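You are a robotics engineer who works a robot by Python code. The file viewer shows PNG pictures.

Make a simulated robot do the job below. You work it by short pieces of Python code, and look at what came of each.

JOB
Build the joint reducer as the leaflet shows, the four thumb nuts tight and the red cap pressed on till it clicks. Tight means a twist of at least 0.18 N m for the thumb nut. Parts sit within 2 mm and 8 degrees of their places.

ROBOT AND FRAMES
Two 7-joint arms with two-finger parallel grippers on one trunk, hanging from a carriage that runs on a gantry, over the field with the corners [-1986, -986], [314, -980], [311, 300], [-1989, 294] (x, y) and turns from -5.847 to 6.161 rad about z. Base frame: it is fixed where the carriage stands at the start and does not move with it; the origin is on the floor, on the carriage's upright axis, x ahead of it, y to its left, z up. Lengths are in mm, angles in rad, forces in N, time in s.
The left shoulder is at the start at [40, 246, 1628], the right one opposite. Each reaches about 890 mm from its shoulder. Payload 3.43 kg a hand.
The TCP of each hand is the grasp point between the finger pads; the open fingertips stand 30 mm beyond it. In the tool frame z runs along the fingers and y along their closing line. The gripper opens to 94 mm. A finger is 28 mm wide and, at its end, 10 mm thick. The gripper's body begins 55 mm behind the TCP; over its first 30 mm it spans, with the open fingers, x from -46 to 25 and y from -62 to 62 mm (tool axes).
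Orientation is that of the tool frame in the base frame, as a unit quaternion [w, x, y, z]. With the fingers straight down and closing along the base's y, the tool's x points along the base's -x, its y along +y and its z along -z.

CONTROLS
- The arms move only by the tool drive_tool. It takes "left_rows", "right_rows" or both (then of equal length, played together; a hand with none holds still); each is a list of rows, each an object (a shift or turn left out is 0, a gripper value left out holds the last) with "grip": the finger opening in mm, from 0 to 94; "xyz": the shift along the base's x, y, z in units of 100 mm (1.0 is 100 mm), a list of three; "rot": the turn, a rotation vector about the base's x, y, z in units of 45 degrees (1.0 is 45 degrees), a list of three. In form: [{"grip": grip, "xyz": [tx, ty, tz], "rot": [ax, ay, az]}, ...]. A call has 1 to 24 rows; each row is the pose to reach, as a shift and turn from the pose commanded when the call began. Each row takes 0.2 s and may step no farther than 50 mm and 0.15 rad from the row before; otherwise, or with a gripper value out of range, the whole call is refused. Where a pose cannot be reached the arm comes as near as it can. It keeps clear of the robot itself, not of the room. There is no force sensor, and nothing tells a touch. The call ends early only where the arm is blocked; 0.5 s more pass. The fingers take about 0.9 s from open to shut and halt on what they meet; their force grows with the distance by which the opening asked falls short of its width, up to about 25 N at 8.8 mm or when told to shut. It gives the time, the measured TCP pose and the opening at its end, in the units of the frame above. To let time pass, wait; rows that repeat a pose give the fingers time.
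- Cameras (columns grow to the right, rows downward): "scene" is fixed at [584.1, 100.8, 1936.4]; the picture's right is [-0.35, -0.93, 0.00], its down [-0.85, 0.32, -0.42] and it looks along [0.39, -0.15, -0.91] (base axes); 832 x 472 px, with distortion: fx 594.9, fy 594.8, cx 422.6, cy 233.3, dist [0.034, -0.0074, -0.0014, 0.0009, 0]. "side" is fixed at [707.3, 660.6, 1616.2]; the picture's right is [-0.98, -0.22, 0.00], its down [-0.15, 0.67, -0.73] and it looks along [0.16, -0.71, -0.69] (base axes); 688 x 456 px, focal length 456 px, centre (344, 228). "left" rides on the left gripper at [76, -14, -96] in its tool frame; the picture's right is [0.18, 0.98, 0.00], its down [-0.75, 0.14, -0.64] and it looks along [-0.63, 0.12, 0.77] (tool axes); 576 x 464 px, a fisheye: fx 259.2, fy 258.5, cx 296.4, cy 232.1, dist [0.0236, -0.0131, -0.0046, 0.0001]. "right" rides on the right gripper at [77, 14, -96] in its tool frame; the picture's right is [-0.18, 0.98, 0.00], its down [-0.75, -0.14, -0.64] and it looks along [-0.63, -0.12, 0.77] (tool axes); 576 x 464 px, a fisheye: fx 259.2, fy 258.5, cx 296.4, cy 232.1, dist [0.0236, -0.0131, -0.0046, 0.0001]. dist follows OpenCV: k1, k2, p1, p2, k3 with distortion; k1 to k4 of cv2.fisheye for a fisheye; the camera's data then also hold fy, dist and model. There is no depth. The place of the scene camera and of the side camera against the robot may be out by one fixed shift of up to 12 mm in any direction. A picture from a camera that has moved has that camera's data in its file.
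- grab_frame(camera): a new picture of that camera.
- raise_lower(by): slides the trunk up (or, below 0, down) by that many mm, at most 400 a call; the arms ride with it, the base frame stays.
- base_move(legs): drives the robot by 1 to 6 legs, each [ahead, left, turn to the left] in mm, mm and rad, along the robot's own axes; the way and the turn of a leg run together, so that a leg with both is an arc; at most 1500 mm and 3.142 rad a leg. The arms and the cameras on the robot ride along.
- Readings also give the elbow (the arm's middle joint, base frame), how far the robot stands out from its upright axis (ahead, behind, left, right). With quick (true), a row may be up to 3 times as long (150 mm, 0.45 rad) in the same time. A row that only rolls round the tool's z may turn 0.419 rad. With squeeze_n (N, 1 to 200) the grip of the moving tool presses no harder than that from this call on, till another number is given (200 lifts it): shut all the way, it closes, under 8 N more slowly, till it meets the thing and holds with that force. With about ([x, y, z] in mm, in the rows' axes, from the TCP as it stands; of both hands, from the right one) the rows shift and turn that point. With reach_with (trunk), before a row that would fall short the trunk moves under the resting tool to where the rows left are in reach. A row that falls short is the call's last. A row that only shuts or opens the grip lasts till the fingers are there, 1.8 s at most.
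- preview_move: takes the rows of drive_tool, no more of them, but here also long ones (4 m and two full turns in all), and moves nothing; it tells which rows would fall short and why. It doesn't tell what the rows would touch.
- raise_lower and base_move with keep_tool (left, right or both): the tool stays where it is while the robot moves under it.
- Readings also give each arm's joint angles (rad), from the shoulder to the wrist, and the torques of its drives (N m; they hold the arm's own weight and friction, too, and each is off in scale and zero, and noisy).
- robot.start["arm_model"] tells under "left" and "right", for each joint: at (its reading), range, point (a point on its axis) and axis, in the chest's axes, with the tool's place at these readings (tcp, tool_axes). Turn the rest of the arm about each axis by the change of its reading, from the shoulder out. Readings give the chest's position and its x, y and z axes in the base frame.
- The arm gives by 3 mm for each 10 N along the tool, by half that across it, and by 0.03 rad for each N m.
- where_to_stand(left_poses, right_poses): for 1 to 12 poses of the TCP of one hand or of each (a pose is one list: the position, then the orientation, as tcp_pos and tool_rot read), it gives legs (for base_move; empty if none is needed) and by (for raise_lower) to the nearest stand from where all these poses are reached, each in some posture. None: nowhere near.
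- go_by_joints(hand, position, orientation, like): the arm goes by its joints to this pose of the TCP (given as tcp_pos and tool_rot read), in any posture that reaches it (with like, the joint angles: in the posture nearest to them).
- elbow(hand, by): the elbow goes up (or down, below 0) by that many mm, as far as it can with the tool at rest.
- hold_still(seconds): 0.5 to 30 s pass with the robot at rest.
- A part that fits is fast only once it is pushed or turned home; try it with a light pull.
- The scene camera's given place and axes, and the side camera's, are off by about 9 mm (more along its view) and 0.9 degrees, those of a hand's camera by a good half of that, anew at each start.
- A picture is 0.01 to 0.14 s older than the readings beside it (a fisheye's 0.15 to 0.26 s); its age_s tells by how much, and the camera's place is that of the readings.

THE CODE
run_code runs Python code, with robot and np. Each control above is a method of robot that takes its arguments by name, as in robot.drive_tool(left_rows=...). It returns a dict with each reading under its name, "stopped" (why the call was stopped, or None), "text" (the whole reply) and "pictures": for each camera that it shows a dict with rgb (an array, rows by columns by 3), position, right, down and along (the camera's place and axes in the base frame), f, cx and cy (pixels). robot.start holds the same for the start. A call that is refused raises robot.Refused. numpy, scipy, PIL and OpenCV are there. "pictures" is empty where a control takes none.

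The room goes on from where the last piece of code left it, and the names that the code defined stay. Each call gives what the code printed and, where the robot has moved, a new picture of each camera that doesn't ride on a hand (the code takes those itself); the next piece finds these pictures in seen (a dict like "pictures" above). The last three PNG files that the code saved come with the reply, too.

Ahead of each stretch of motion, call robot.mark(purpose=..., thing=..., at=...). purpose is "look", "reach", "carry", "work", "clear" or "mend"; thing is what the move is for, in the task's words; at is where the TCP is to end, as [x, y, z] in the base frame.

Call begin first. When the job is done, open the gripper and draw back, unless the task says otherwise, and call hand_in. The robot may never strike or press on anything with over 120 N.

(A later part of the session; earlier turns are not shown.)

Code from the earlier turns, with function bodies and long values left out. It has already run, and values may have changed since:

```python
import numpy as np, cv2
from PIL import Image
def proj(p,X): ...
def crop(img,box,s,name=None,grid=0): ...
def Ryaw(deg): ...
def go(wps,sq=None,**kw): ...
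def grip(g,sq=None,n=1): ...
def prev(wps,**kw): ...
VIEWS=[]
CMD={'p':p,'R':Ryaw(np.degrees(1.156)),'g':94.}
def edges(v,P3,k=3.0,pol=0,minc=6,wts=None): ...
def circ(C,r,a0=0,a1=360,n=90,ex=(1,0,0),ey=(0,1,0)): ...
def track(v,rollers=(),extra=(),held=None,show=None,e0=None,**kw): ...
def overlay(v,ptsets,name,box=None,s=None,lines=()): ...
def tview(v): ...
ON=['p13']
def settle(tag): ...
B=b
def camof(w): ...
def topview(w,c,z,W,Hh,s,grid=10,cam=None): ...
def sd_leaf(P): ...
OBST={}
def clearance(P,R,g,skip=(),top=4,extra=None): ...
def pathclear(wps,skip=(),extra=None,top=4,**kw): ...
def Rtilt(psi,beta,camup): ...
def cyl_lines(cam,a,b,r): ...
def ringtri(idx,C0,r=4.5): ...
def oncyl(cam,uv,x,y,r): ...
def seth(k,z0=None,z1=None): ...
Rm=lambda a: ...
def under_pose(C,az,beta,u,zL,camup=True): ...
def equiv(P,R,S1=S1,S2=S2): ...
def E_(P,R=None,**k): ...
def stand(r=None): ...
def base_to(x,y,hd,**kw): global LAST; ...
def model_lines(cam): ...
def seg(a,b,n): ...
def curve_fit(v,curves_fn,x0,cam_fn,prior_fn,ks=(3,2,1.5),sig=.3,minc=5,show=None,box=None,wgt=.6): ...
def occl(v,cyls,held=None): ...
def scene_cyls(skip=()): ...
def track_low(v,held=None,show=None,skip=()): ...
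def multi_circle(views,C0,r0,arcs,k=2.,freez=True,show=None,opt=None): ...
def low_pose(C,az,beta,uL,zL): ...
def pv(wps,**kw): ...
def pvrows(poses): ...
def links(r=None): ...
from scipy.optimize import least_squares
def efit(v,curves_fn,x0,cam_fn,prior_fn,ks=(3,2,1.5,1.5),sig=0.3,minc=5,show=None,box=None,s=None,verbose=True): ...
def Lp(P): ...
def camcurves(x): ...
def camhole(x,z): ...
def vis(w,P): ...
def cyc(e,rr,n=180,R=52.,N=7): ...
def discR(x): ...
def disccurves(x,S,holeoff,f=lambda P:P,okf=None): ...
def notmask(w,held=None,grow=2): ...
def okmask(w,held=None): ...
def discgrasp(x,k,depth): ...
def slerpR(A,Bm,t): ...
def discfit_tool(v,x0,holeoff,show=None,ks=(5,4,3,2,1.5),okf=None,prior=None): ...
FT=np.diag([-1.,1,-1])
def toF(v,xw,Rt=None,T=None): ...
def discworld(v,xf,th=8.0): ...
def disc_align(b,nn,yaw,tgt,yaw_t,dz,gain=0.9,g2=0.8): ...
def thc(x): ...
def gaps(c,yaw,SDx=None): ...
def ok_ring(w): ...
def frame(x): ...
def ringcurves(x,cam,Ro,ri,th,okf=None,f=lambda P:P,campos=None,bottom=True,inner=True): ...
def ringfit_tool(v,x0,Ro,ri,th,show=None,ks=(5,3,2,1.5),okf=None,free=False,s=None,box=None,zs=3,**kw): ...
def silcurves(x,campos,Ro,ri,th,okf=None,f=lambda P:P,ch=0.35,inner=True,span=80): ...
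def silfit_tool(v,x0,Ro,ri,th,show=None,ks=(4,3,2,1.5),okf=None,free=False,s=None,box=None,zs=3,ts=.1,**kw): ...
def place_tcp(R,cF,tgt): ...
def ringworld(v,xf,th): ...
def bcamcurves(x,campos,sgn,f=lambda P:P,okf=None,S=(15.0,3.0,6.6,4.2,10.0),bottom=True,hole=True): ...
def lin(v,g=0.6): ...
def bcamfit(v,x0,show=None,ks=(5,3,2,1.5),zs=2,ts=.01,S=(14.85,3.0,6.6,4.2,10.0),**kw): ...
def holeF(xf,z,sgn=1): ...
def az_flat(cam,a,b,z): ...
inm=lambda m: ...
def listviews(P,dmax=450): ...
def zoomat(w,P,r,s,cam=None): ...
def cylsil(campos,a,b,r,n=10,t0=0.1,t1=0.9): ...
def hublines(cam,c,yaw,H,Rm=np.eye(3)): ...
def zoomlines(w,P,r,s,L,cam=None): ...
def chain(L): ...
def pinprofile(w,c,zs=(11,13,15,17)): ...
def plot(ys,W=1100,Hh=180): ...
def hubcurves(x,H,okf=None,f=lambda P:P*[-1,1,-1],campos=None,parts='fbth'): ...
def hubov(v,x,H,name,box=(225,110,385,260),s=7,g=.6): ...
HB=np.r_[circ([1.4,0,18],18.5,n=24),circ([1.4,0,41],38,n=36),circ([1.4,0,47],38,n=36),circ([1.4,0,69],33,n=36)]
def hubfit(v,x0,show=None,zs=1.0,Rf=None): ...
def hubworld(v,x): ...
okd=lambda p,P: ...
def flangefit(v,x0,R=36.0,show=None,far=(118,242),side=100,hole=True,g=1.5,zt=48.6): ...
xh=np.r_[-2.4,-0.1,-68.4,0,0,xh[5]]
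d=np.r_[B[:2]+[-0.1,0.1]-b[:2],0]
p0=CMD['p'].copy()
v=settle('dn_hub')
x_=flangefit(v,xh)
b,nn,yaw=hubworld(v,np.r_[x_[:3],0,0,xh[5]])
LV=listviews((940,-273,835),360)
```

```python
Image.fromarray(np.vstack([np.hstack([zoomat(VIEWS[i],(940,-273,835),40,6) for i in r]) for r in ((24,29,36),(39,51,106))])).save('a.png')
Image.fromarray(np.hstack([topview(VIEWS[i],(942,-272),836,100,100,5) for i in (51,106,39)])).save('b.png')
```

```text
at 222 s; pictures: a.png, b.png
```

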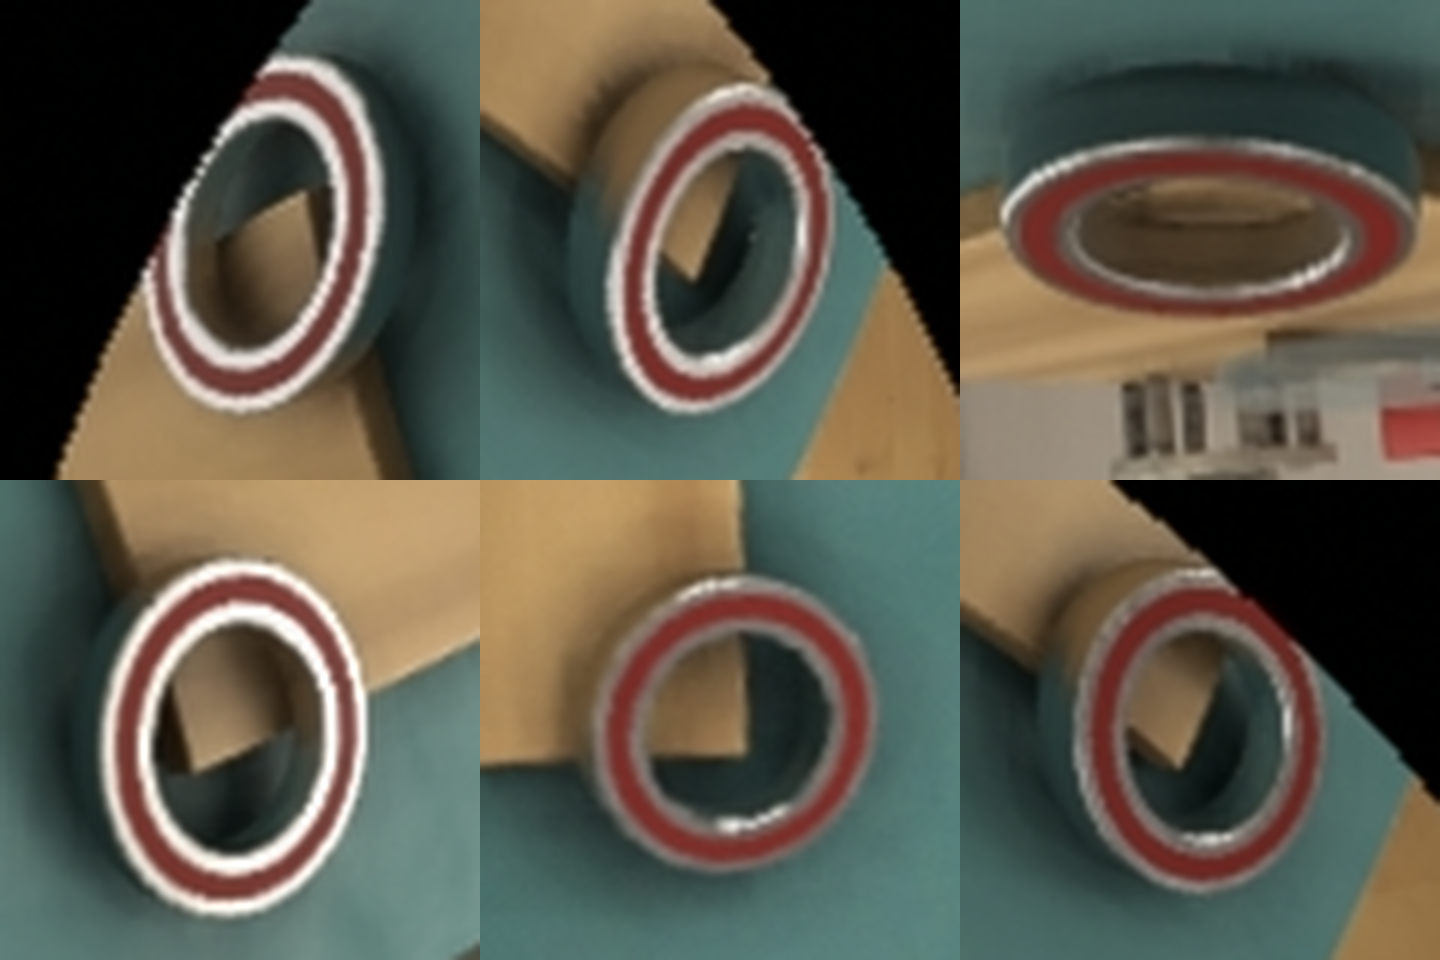

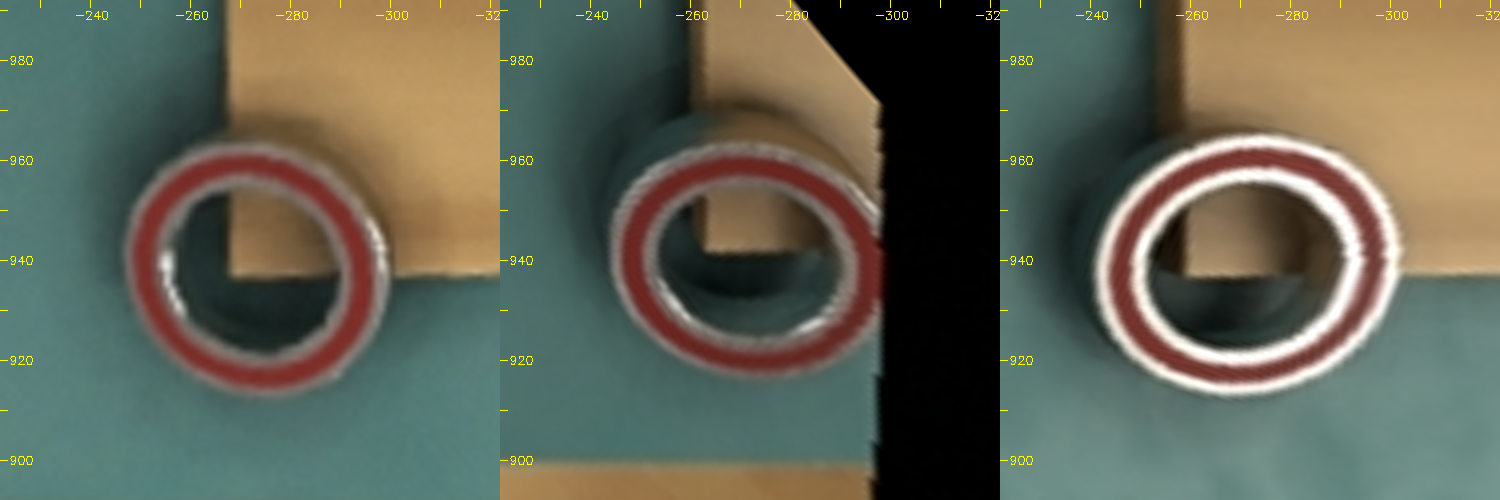

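```python
def multifit(ws,curves_fn,x0,prior_fn,ks=(4,3,2,1.5),sig=0.35,ps=1.0,minc=4):
    """several views with a shift of each camera as nuisance"""
    n=len(x0); x=np.r_[x0,np.zeros(3*len(ws))]; cams=[camof(w) for w in ws]
    def cam_(j,x):
        c=dict(cams[j]); c['position']=c['position']+x[n+3*j:n+3*j+3]; c['rgbf']=ws[j]['rgbf']; return c
    for k in ks:
        M=[]
        for j,w in enumerate(ws):
            c=cam_(j,x); okf=okmask(w); Mj=[]
            for P,o in curves_fn(x[:n],c):
                uv,ok,st=edges(c,P,k=min(k,o.get('k',9)),pol=o.get('pol',0),minc=o.get('minc',minc),wts=o.get('wts'))
                p=proj(c,P); t=np.gradient(p,axis=0); nr=np.stack([t[:,1],-t[:,0]],1); nr/=np.linalg.norm(nr,axis=1)[:,None]+1e-9
                ok&=okf(p,P)&(np.hypot(p[:,0]-296,p[:,1]-232)<280); Mj.append((uv,ok,nr,np.sqrt(np.clip(np.linalg.norm(t,axis=1)/2.5,0,1))))
            M.append(Mj)
        def res(x):
            r=[]
            for j,w in enumerate(ws):
                c=cam_(j,x)
                for (P,o),(uv,ok,nr,wt) in zip(curves_fn(x[:n],c),M[j]):
                    d=((uv-proj(c,P))*nr).sum(1)[ok]; r.append(d/np.sqrt(np.sqrt(1+(d/sig/1.5)**2))*wt[ok]/sig)
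                r.append(x[n+3*j:n+3*j+3]/(ps*(0.5 if w.get('e') is not None else 1.2)))
            return np.concatenate(r+[np.atleast_1d(prior_fn(x[:n]))])
        so=least_squares(res,x,x_scale='jac'); x=so.x
    sg=np.sqrt(np.diag(np.linalg.pinv(so.jac.T@so.jac)))[:n]
    print('multifit rms',np.sqrt(np.mean(so.fun**2)).round(2),'shifts',x[n:].reshape(-1,3).round(1).tolist())
    return x[:n],sg,[cam_(j,x) for j in range(len(ws))]
def redcurves(x,cam=None,f=lambda P:P):
    Rm=frame(x); T=lambda P:f(x[:3]+P@Rm.T); o=dict(wts=[1,-1,0],k=2.0)
    return [(T(circ([0,0,0],x[5],n=60)),dict(o)),(T(circ([0,0,0],x[6],n=60)),dict(o))]
ws=[VIEWS[i] for i in (24,29,36,39,51,106,57,9)]
def redc(x,cam):
    C=redcurves(x); 
    # polarity from the sense of the projected circle
    p=proj(cam,C[0][0]); A=np.sum(p[:-1,0]*p[1:,1]-p[1:,0]*p[:-1,1]); s=np.sign(A)
    C[0][1].update(pol=-s,k=4); C[1][1].update(pol=s,k=4); return C
x0=np.r_[939.5,-272.5,836,-0.16,-0.16,24,20]
xr,sg,cs=multifit(ws,redc,x0,lambda x:np.r_[(x[:3]-x0[:3])/10])
print(xr.round(2),np.degrees(xr[3:5]).round(1),sg.round(2))
Rm=frame(xr); print('n',Rm[:,2].round(3),np.degrees(np.arccos(Rm[2,2])),np.degrees(np.arctan2(Rm[1,2],Rm[0,2])))
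ims=[]
for w,c in list(zip(ws,cs))[:6]:
    L=[proj(c,xr[:3]+circ([0,0,z],r,0,360.01,60)@Rm.T) for r,z in ((xr[5],0),(xr[6],0),(26,0),(26,-12),(17.9,0))]
    ims.append(zoomlines(w,(940,-273,835),40,6,L,cam=c))
Image.fromarray(np.vstack([np.hstack(ims[:3]),np.hstack(ims[3:])])).save('a.png')
```

```text
multifit rms 0.59 shifts [[-0.2, -0.0, 0.3], [-0.1, 0.1, -0.1], [-2.1, 0.1, -0.1], [0.0, -0.2, -0.1], [0.8, 0.2, -1.4], [0.2, 0.0, -0.2], [0.3, -0.1, 0.4], [-0.1, 0.2, 0.0]]
[ 938.21 -272.17  834.65   -0.15   -0.17   24.82   20.41] [-8.8 -9.9] [0.25 0.35 0.38 0.   0.   0.06 0.05]
n [-0.172  0.153  0.973] 13.309664937968444 138.36272104791473
at 222 s; pictures: a.png
```

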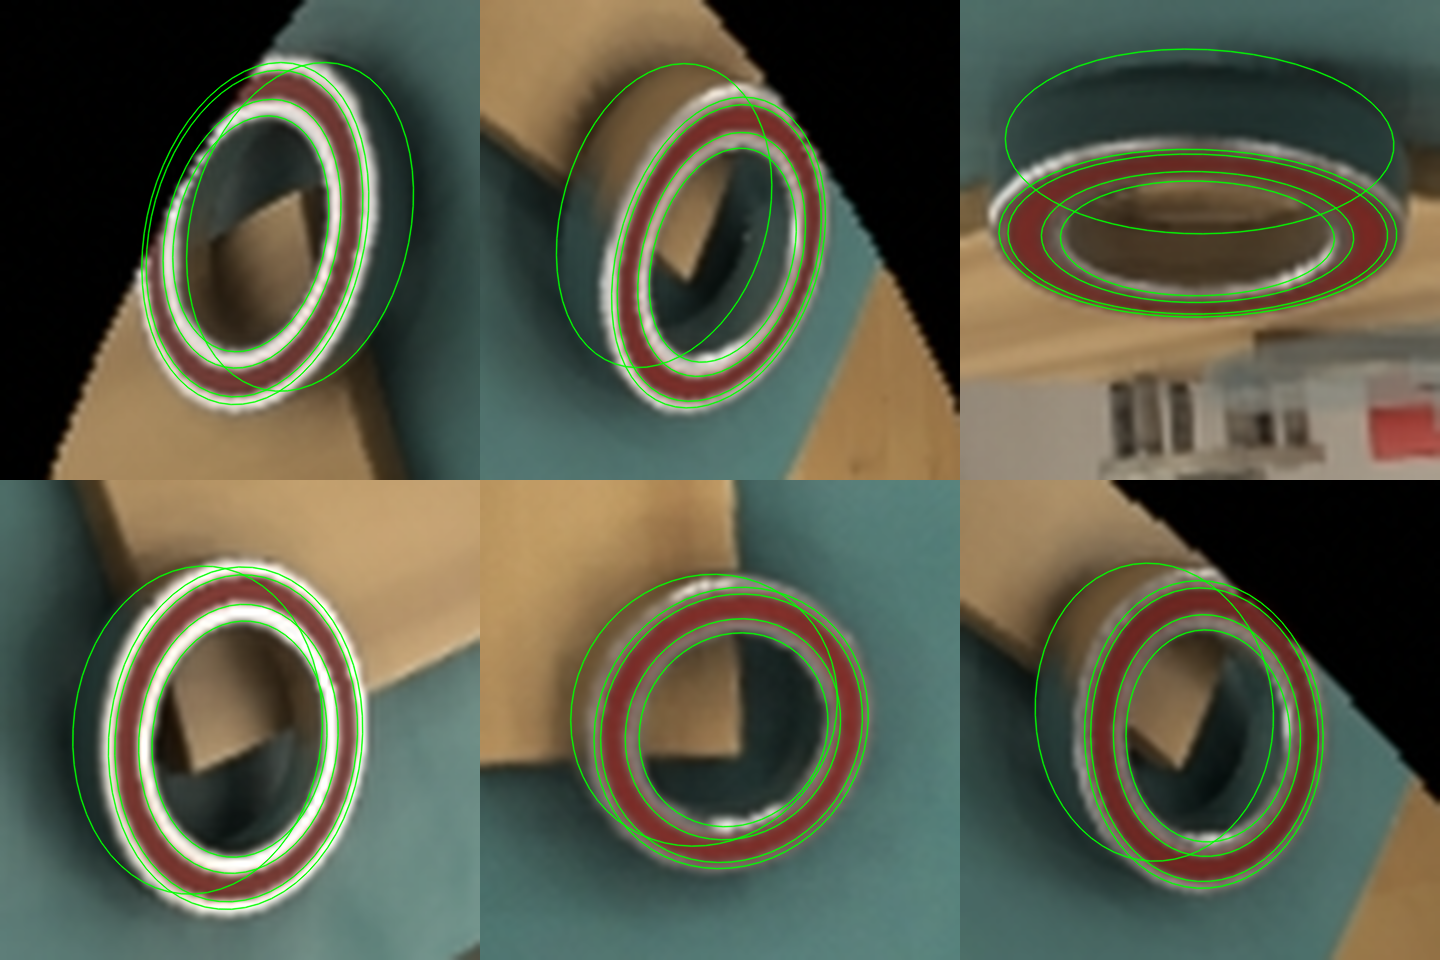

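```python
Rd=frame(xr); n=Rd[:,2]; Rg=Rd@Ryaw(138); Pg=xr[:3]+n*(30-6); Ppre=Pg+n*25
p0=CMD['p'].copy()
wps=[dict(p=p0+[-1,-1,36],R=CMD['R'],g=52,r=15,v=22),dict(p=np.array([965,-225,965.]),g=68,r=40),dict(p=Ppre+n*22,R=Rg,g=68,r=15),dict(p=Ppre,R=Rg,v=22)]
prev(wps); print(pathclear(wps,skip=('bearing',),start=(p0+[0,0,3],CMD['R'],46),top=5)); print(clearance(Pg,Rg,68,skip=('bearing',)))
robot.mark(purpose='clear',thing='grey hub',at=(p0+[0,0,36]).round(1).tolist())
go([dict(p=p0+[0,0,2.5],g=46,v=3)],vend=3)
robot.mark(purpose='reach',thing='bearing',at=Pg.round(1).tolist())
go(wps)
v=settle('pre_bearing')
def redfit(v,x0,show=None,zs=3,ks=(4,3,2,1.5)):
    tv=tview(v); okf=okmask(v)
    def cv_(x):
        C=redcurves(np.r_[x[:5],24.82,20.41],f=lambda P:P*[-1,1,-1]); p=proj(tv,C[0][0]); s=np.sign(np.sum(p[:-1,0]*p[1:,1]-p[1:,0]*p[:-1,1]))
        C[0][1].update(pol=-s,k=5,ok=okf); C[1][1].update(pol=s,k=5,ok=okf); return C
    x,sg=efit(v,cv_,x0[:5],lambda x:tv,lambda x:np.r_[(x[2]-x0[2])/zs],ks=ks,show=show)
    print('in tool F',x[:3].round(2),np.degrees(x[3:5]).round(2),sg[:3].round(2)); return x
xf=redfit(v,toF(v,np.r_[xr[:5],0]),show='a.png'); print('world',v['tcp']+v['toolR']@FT@xf[:3])
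crop(v['rgb'],(0,0,576,464),2,'b.png')
```

```text
10 rows: every row is in reach
[(8.2, 0, 'finger', 'boss'), (13.9, 4, 'finger', 's-135stud'), (16.6, 0, 'finger', 'flange'), (20.5, 0, 'finger', 'p13'), (21.0, 0, 'finger', 'p-141')]
[(5.2, 'finger', 'table'), (8.2, 'finger', 'boardR'), (47.2, 'finger', 'n1'), (51.8, 'finger', 'bplate')]
[1 rows] t 223.0 tcp [1051.6 -106.6  944.1] err [-0.7  0.2 -0.2] rerr [-0.001  0.003  0.003] gap 46.1 q [ 0.98  1.87 -1.54  1.42 -1.06  0.24  0.67] tq [2.12, 13.48, 6.72, -1.89, 0.31, -0.06, 0.15] chest 1297.7 
[10 rows] t 225.5 tcp [ 927.4 -264.7  881.6] err [-2.4 -0.  -0.7] rerr [ 0.003 -0.002  0.003] gap 67.9 q [ 0.99  2.15 -1.96  2.04 -0.76 -0.27  0.55] tq [-2.98, 10.0, 4.68, -0.01, 0.08, -0.11, 0.02] chest 1294.1 
look pre_bearing 107 n 4 of 5 tcp [ 927.48 -265.15  881.68] err [-2.3  -0.48 -0.66] [0.0023 0.0018 0.0008]
efit n 120 med 0.07 per [(60, 0.02), (60, -0.03)]
in tool F [ -2.1   -1.22 -48.98] [-0.35  0.09] [0.11 0.03 0.22]
world [ 938.15902035 -272.99334977  834.46074938]
at 226 s; pictures: scene, side, a.png, b.png
```

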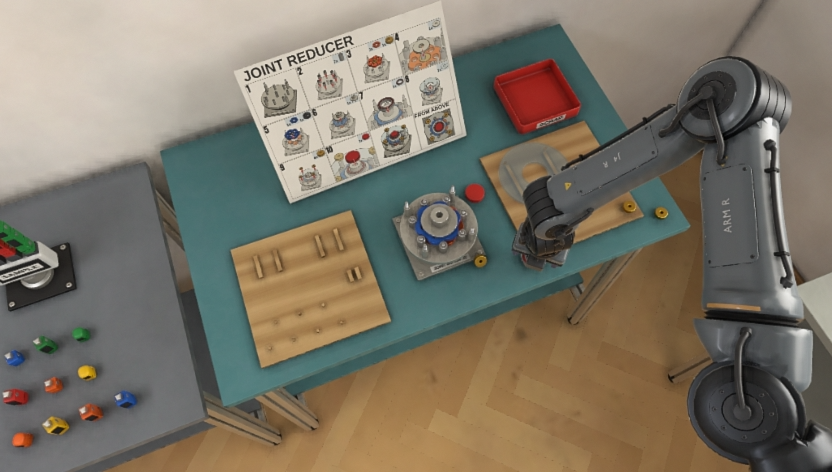

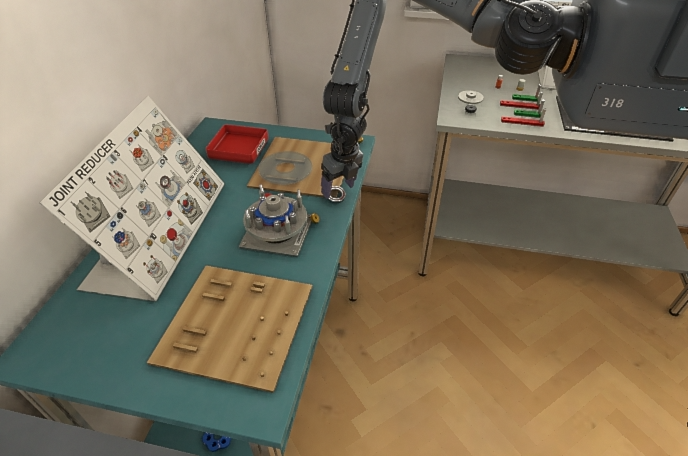

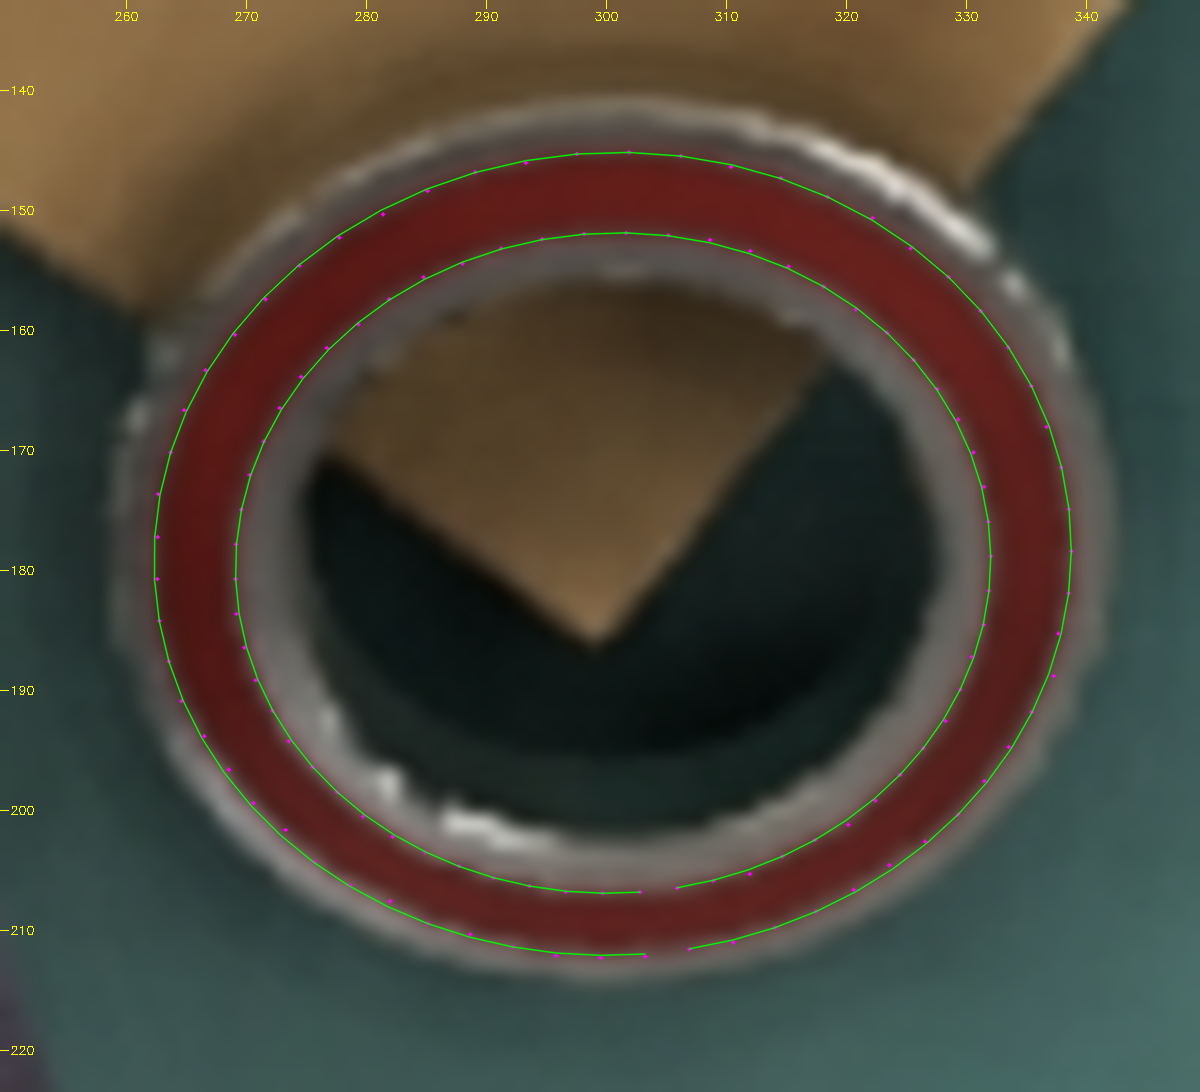

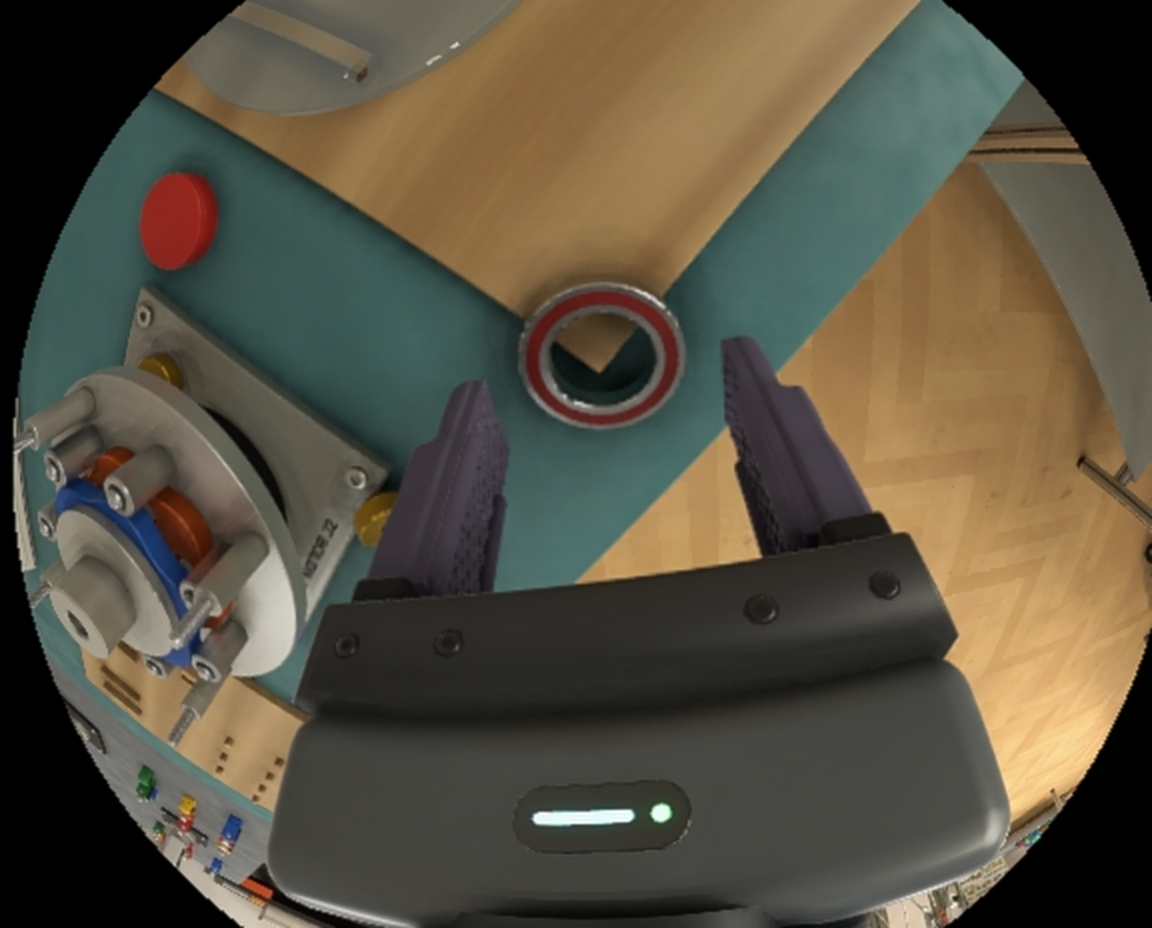

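```python
dP=CMD['R']@FT@(xf[:3]-[0,0,-24.3]); print(dP)
go([dict(p=CMD['p']+dP-[0.6,0,0],v=14)],vend=3)
grip(0)
v=settle('held_bearing')
xf=redfit(v,np.r_[0,0,-24.3,0,0],show='a.png',ks=(5,4,3,2,1.5))
OBST.pop('bearing',None)
Rpl=Ryaw(138); Ppl=place_tcp(Rpl,xf[:3]+frame(xf)@[0,0,-10],[B[0],B[1],932])-[-0.8,1.0,0.4]
p0=CMD['p'].copy()
wps=[dict(p=p0+n*35,R=CMD['R'],g=0,r=15,v=20),dict(p=np.array([955,-235,985.]),r=40),dict(p=Ppl+[-6,-8,22],R=Rpl,r=15),dict(p=Ppl,R=Rpl,v=18)]
prev(wps)
HBe=np.r_[circ([0,0,23.5],28.5,n=24),circ([0,0,35],28.5,n=24)]
print(pathclear([dict(w,g=55) for w in wps],extra=HBe,start=(p0,CMD['R'],55),top=6))
```

```text
[  6.57753033  -4.23751826 -23.53135494]
[3 rows] t 226.9 tcp [ 933.2 -268.1  857.4] err [-2.6  0.8 -1.4] rerr [0.002 0.002 0.002] gap 67.9 q [ 1.02  2.09 -2.05  1.98 -0.7  -0.28  0.53] tq [-2.97, 9.9, 4.06, 0.2, 0.08, -0.19, 0.05] chest 1294.2 
[1 rows] t 228.0 tcp [ 933.2 -268.1  857.4] err [-2.6  0.8 -1.4] rerr [0.002 0.002 0.002] gap 53.5 q [ 1.02  2.09 -2.05  1.98 -0.7  -0.28  0.53] tq [-2.91, 10.02, 4.11, 0.24, -0.03, -0.25, 0.1] chest 1294.2 
look held_bearing 108 n 4 of 5 tcp [ 934.35 -267.27  857.33] err [-1.41  1.64 -1.47] [0.0022 0.0037 0.0011]
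efit n 104 med 0.14 per [(44, 0.05), (60, -0.03)]
in tool F [ -0.54  -0.12 -23.95] [0.13 0.29] [0.13 0.04 0.22]
10 rows: every row is in reach
[(3.3, 0, 'held', 'table'), (5.5, 0, 'held', 'boardR'), (10.6, 0, 'finger', 'boardR'), (11.2, 9, 'held', 'boss'), (11.4, 0, 'finger', 'table'), (13.6, 9, 'finger', 'boss')]
at 229 s; pictures: scene, side, a.png
```

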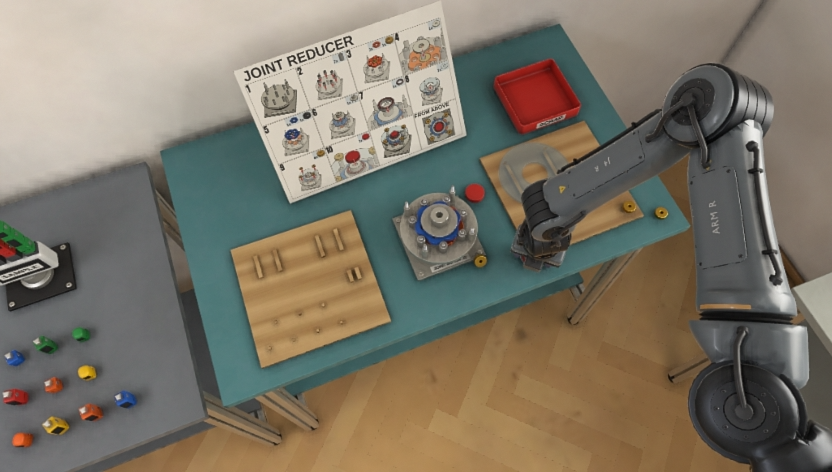

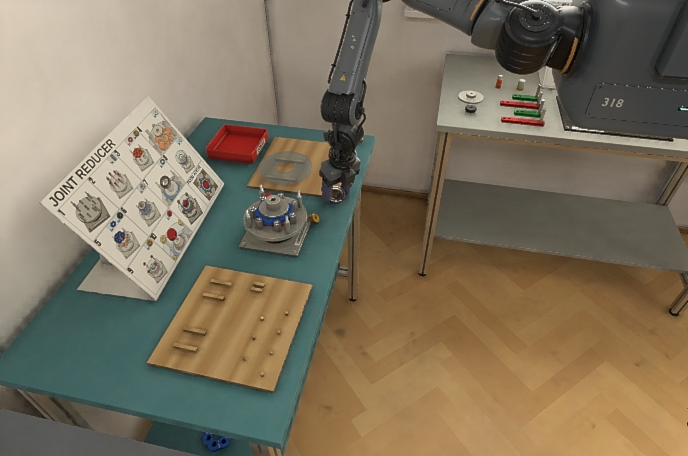

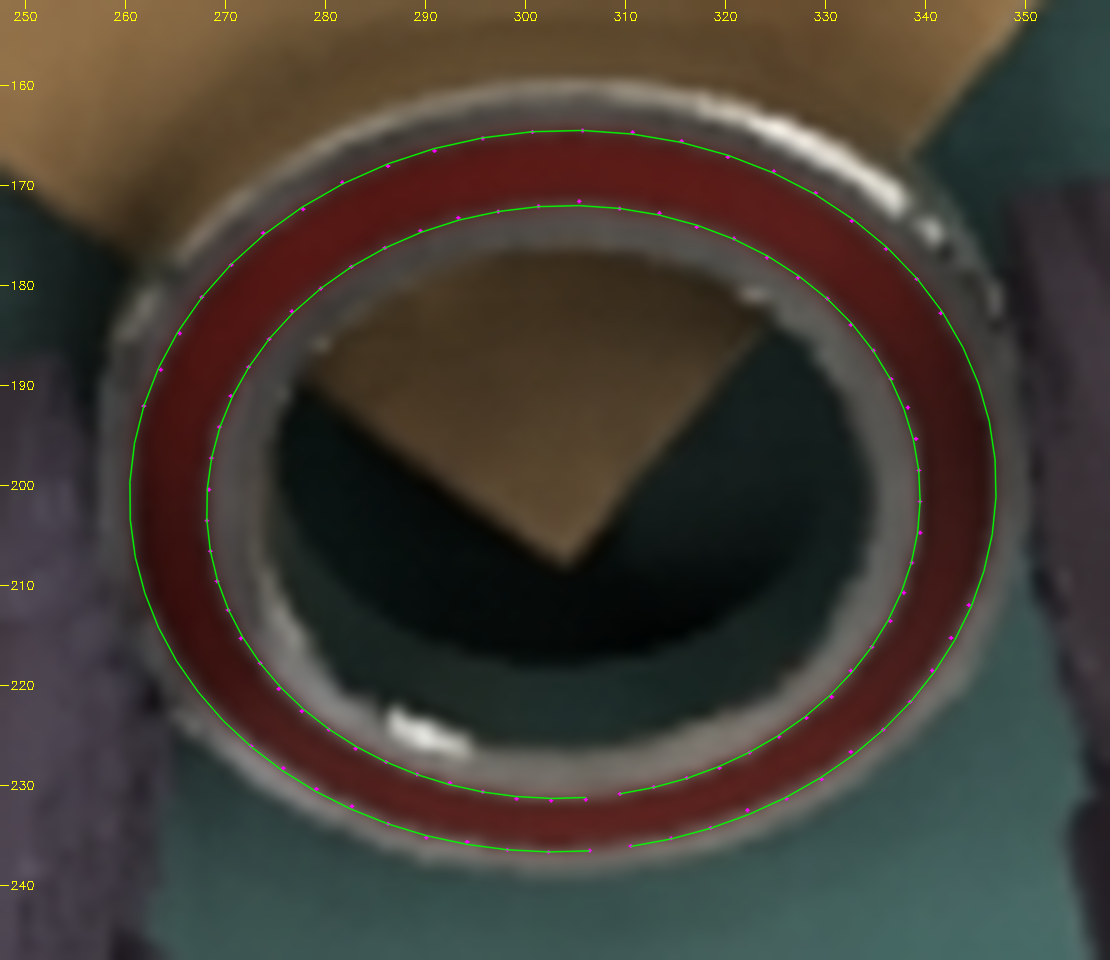

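```python
robot.mark(purpose='carry',thing='bearing',at=(Ppl-[0,0,28]).round(1).tolist())
go(wps,vend=4)
v=settle('hov_bearing'); xf=redfit(v,xf)
HUBM=np.r_[circ([B[0],B[1],903],37,n=24),circ([B[0],B[1],926],19,n=24)]
track(v,rollers=ON,held=HBe,show='b.png'); b,nn=ringworld(v,xf,10)
cam=camof(v)
overlay(lin(v,.8),[proj(cam,b[None])],'a.png',box=(225,105,385,255),s=7,lines=[proj(cam,circ([B[0],B[1],903.5],17.5,0,360.01,50)),proj(cam,circ([B[0],B[1],925.6],17.2,0,360.01,50)),proj(cam,circ([B[0],B[1],925.4],7.2,0,360.01,50)),proj(cam,circ([B[0],B[1],903.2],36,0,360.01,80))])
```

```text
[10 rows] t 230.9 tcp [1052.2 -108.7  965. ] err [-0.8 -0.2 -0.5] rerr [-0.005  0.004  0.001] gap 53.5 q [ 0.91  1.9  -1.44  1.44 -1.1   0.26  0.35] tq [2.3, 14.61, 7.46, -1.96, 0.29, -0.08, 0.1] chest 1295.7 
look hov_bearing 109 n 4 of 5 tcp [1051.72 -108.45  964.93] err [-1.3   0.09 -0.62] [-0.0045  0.0043  0.0009]
efit n 104 med 0.15 per [(44, 0.06), (60, -0.03)]
in tool F [ -0.57  -0.12 -23.97] [0.02 0.14] [0.13 0.03 0.22]
track hov_bearing e [ 1.51 -0.3   1.42] [ 0.0002 -0.0016  0.0004] n 173 med 0.24 tool [1053.23 -108.75  966.35]
bottom [  0.94  -1.35 932.38] tilt n [0.07 0.35] tip z 936.35 tool-cmd [ 0.21 -0.21  0.8 ]
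at 231 s; pictures: scene, side, b.png, a.png
```

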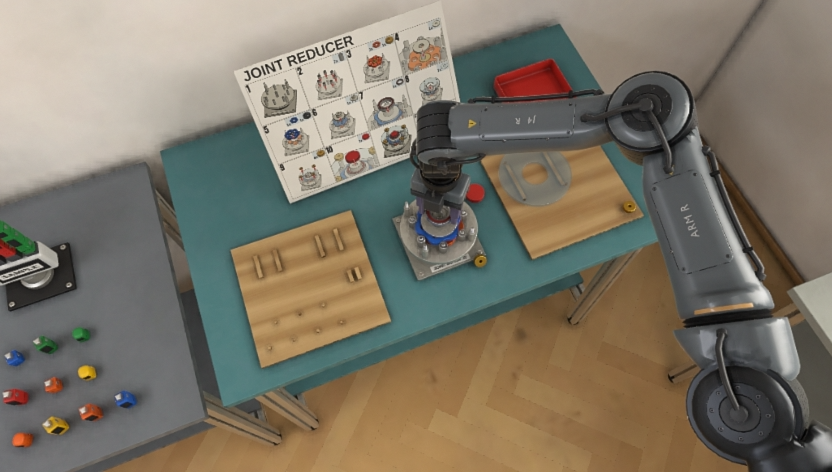

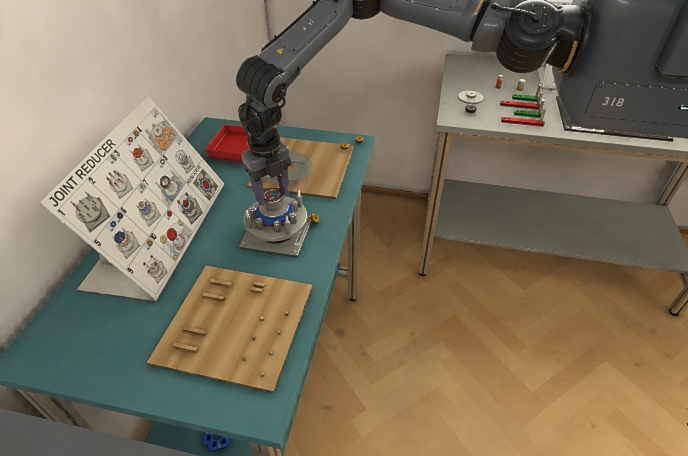

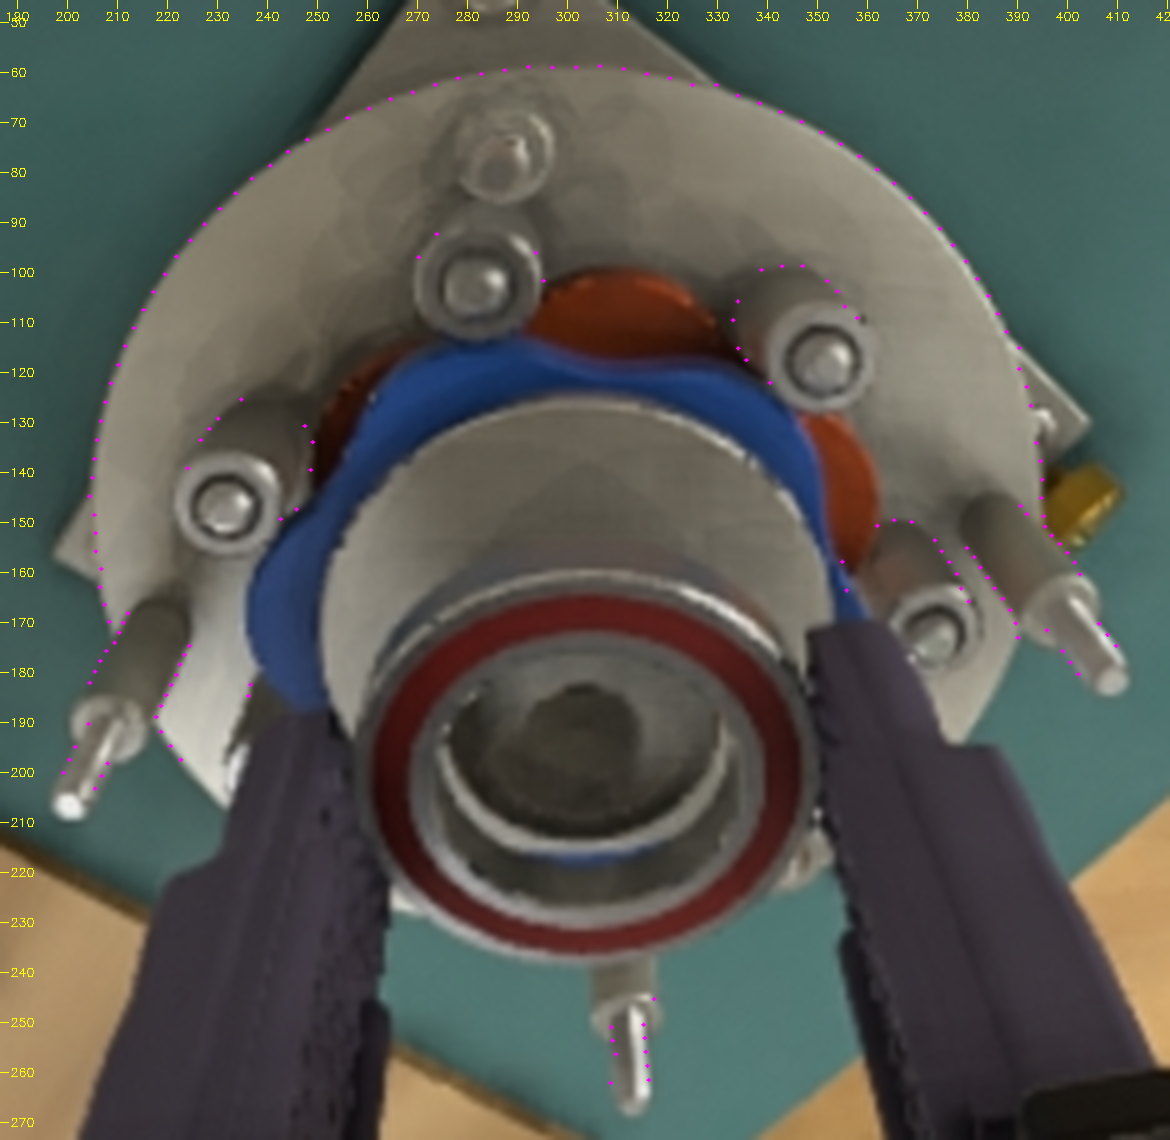

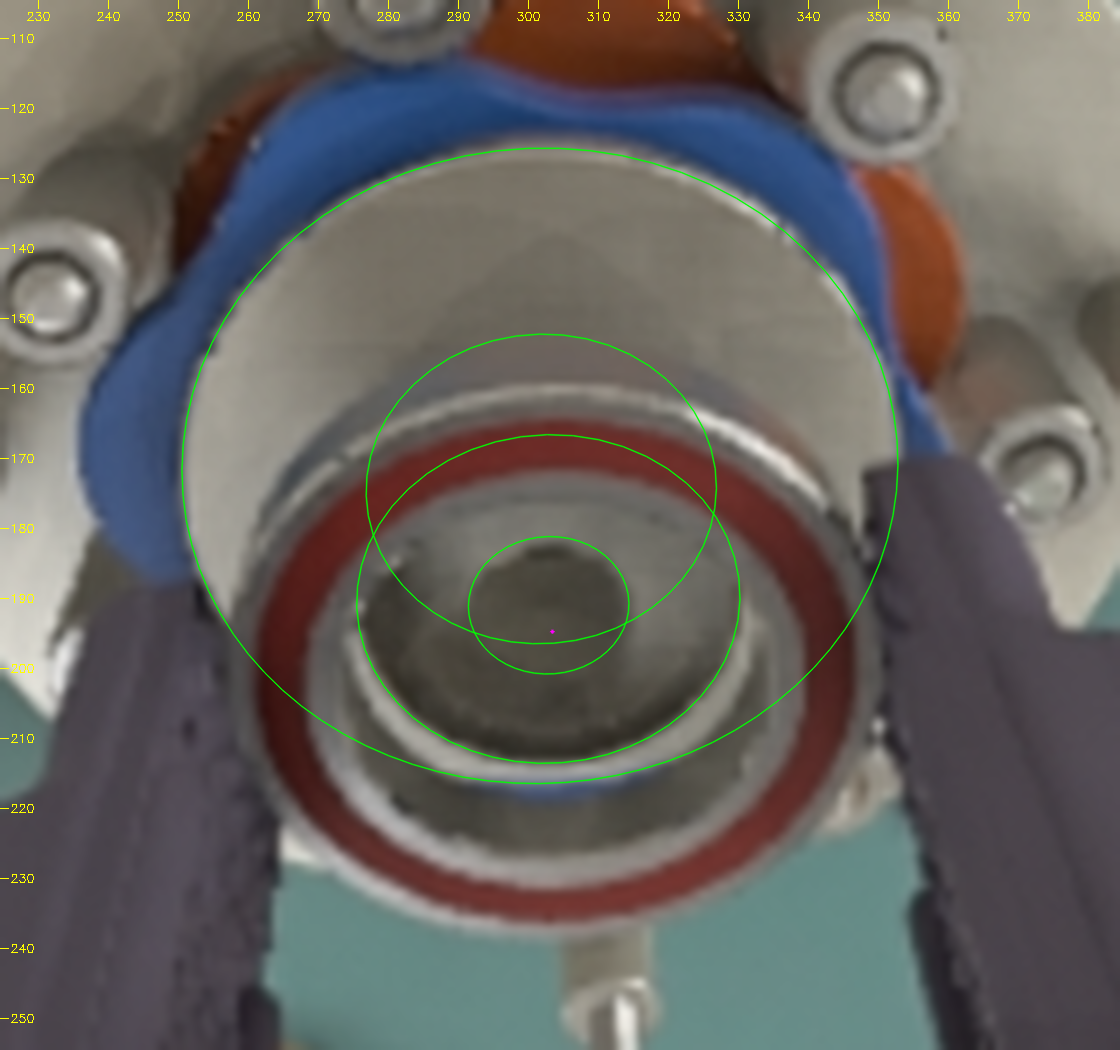

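```python
d=np.r_[B[:2]-b[:2],0]*0.9
p0=CMD['p'].copy()
go([dict(p=p0+d+[0,0,-3.5],v=4),dict(p=p0+d+[0,0,-10.5],v=4)],vend=3)
v=settle('on_bearing'); xf=redfit(v,xf); track(v,rollers=ON,held=HBe); b,nn=ringworld(v,xf,10)
crop(lin(v,.8)['rgb'],(225,115,385,255),7,'a.png')
```

```text
[3 rows] t 232.2 tcp [1051.5 -107.6  954.8] err [-0.7 -0.3 -0.2] rerr [-0.007  0.005  0.001] gap 53.5 q [ 0.91  1.89 -1.47  1.44 -1.07  0.26  0.36] tq [2.54, 14.55, 7.37, -2.15, 0.3, 0.03, 0.14] chest 1295.6 
look on_bearing 110 n 4 of 5 tcp [1051.66 -107.17  955.38] err [-0.51  0.15  0.33] [-0.0029  0.0054  0.0002]
efit n 104 med 0.18 per [(44, 0.19), (60, -0.09)]
in tool F [ -0.63  -0.12 -23.97] [-0.13  0.61] [0.13 0.04 0.22]
track on_bearing e [ 0.89 -0.4   0.27] [-0.0008 -0.001   0.0004] n 181 med 0.19 tool [1052.55 -107.57  955.65]
bottom [  0.32  -0.23 921.68] tilt n [-0.29  0.53] tip z 925.65 tool-cmd [ 0.38 -0.25  0.6 ]
at 233 s; pictures: scene, side, a.png
```

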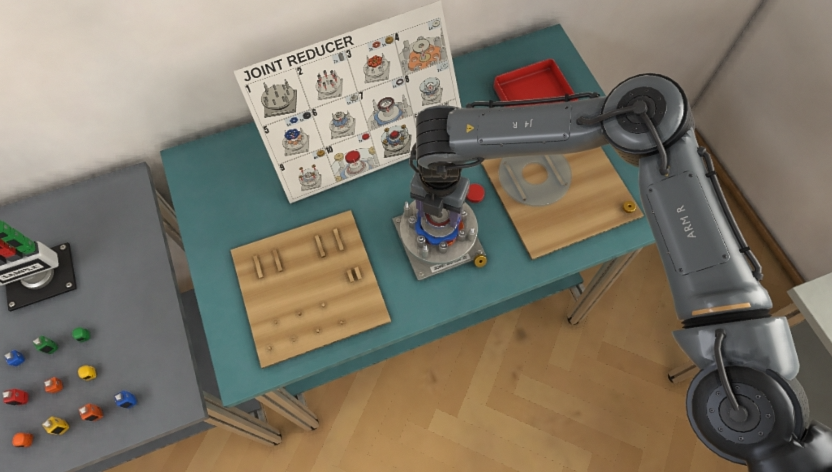

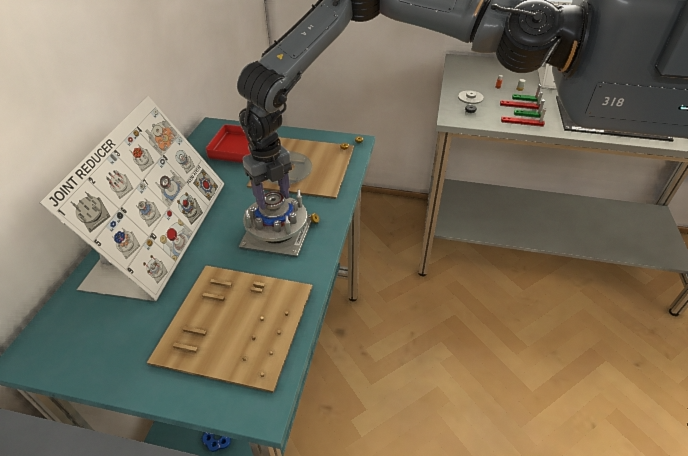

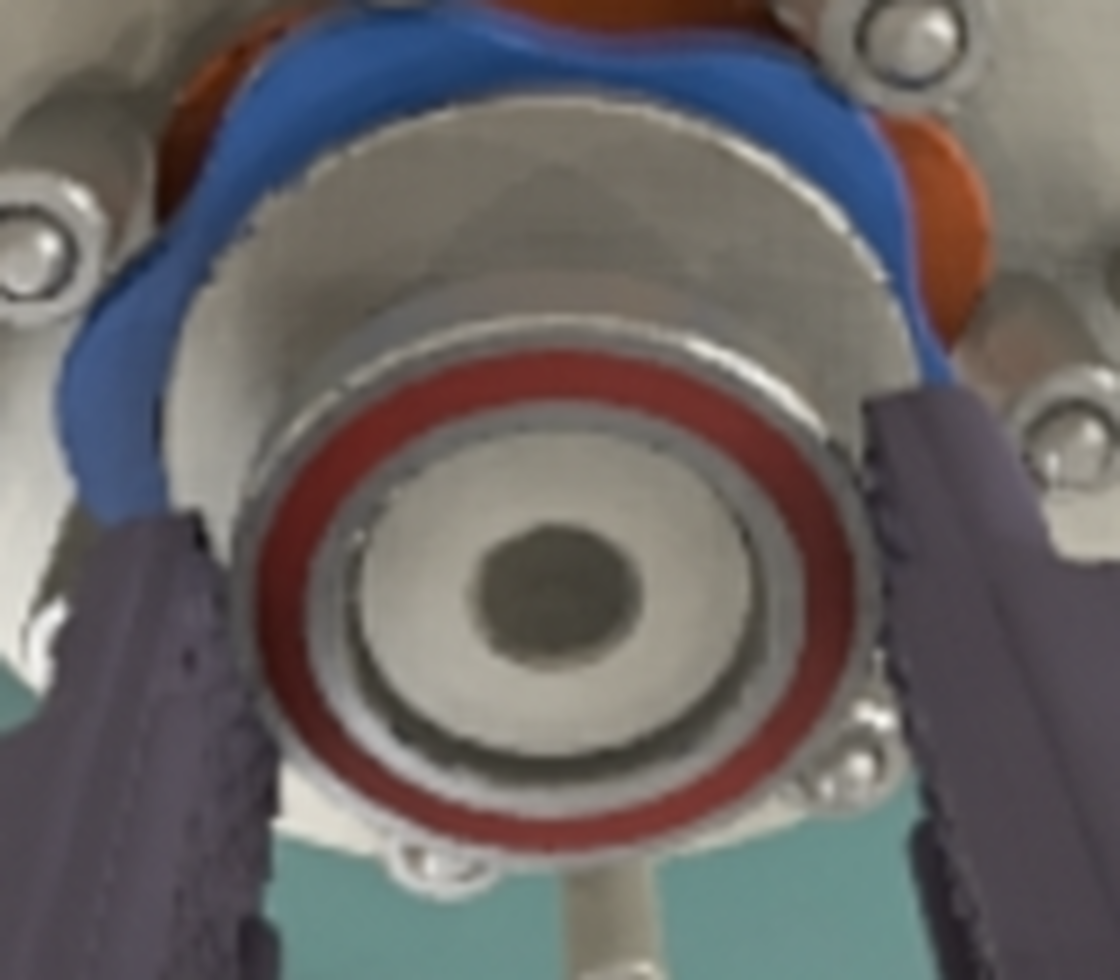

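```python
p0=CMD['p'].copy()
go([dict(p=p0+[-0.2,0.1,-20.5],v=6)],vend=2.5)
v=settle('dn_bearing'); xf=redfit(v,xf); track(v,rollers=ON,held=HBe); b,nn=ringworld(v,xf,10)
crop(lin(v,.8)['rgb'],(225,115,385,255),7,'a.png')
LV=listviews((1111,-356,840),400); print(LV)
```

```text
[4 rows] t 233.9 tcp [1051.1 -106.   938.5] err [-0.9  1.2  4. ] rerr [-0.003  0.003  0.001] gap 53.5 q [ 0.96  1.86 -1.54  1.42 -1.04  0.25  0.36] tq [1.05, 11.2, 3.83, -1.71, 0.58, -0.58, 0.14] chest 1296.1 
look dn_bearing 111 n 4 of 5 tcp [1051.88 -105.28  939.17] err [-0.09  1.95  4.62] [ 0.0008  0.0045 -0.0003]
efit n 62 med 0.26 per [(34, 0.24), (28, -0.24)]
in tool F [ -0.98  -0.22 -22.07] [-2.23 -2.96] [0.22 0.05 0.37]
track dn_bearing e [ 0.77 -1.12  0.27] [-0.0016 -0.0002  0.0005] n 194 med 0.17 tool [1052.65 -106.4   939.43]
bottom [  0.54   1.57 907.37] tilt n [ 0.95 -3.59] tip z 909.43 tool-cmd [0.67 0.83 4.88]
[(9, 'hover1', 374, 50, 108), (10, 'hov_p13', 350, 54, 108), (11, 'in_p13', 342, 56, 108), (12, 'seat_p13', 332, 58, 107), (13, 'rel_p13', 331, 59, 108), (16, 'hov_p64', 371, 57, 112), (17, 'al_p64', 373, 57, 112), (18, 'rel_p64', 359, 61, 112), (22, 'hov_p116', 389, 58, 119), (23, 'al_p116', 389, 58, 119), (24, 'rel_p116', 375, 62, 119), (32, 'hov_p-141', 292, 44, 134), (36, 'at_rl', 385, 85, 141), (37, 'held_rl', 383, 86, 141), (38, 'hov_p167', 368, 52, 119), (39, 'rel_p167', 352, 56, 119), (42, 'pre_hid', 389, 72, 65), (43, 'near_hid', 376, 78, 67), (44, 'at_hid', 370, 79, 67), (45, 'held_hid', 369, 79, 67), (46, 'out_hid', 393, 79, 68), (51, 'pre_base', 290, 23, 155), (59, 'cam_over', 387, 57, 97), (60, 'cam_on', 383, 58, 98), (61, 'cam_rel', 383, 58, 98), (86, 'hov_black', 328, 51, 121), (87, 'on_black', 318, 52, 121), (88, 'dn_black', 312, 53, 121), (89, 'rel_black', 311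, 53, 121), (93, 'hov_blue', 326, 52, 121), (94, 'al_blue', 323, 52, 121), (95, 'in_blue', 321, 52, 121), (96, 'in_blue2', 323, 52, 121), (97, 'in_blue3', 322, 52, 121), (98, 'rel_blue', 322, 52, 121)]
at 235 s; pictures: scene, side, a.png
```

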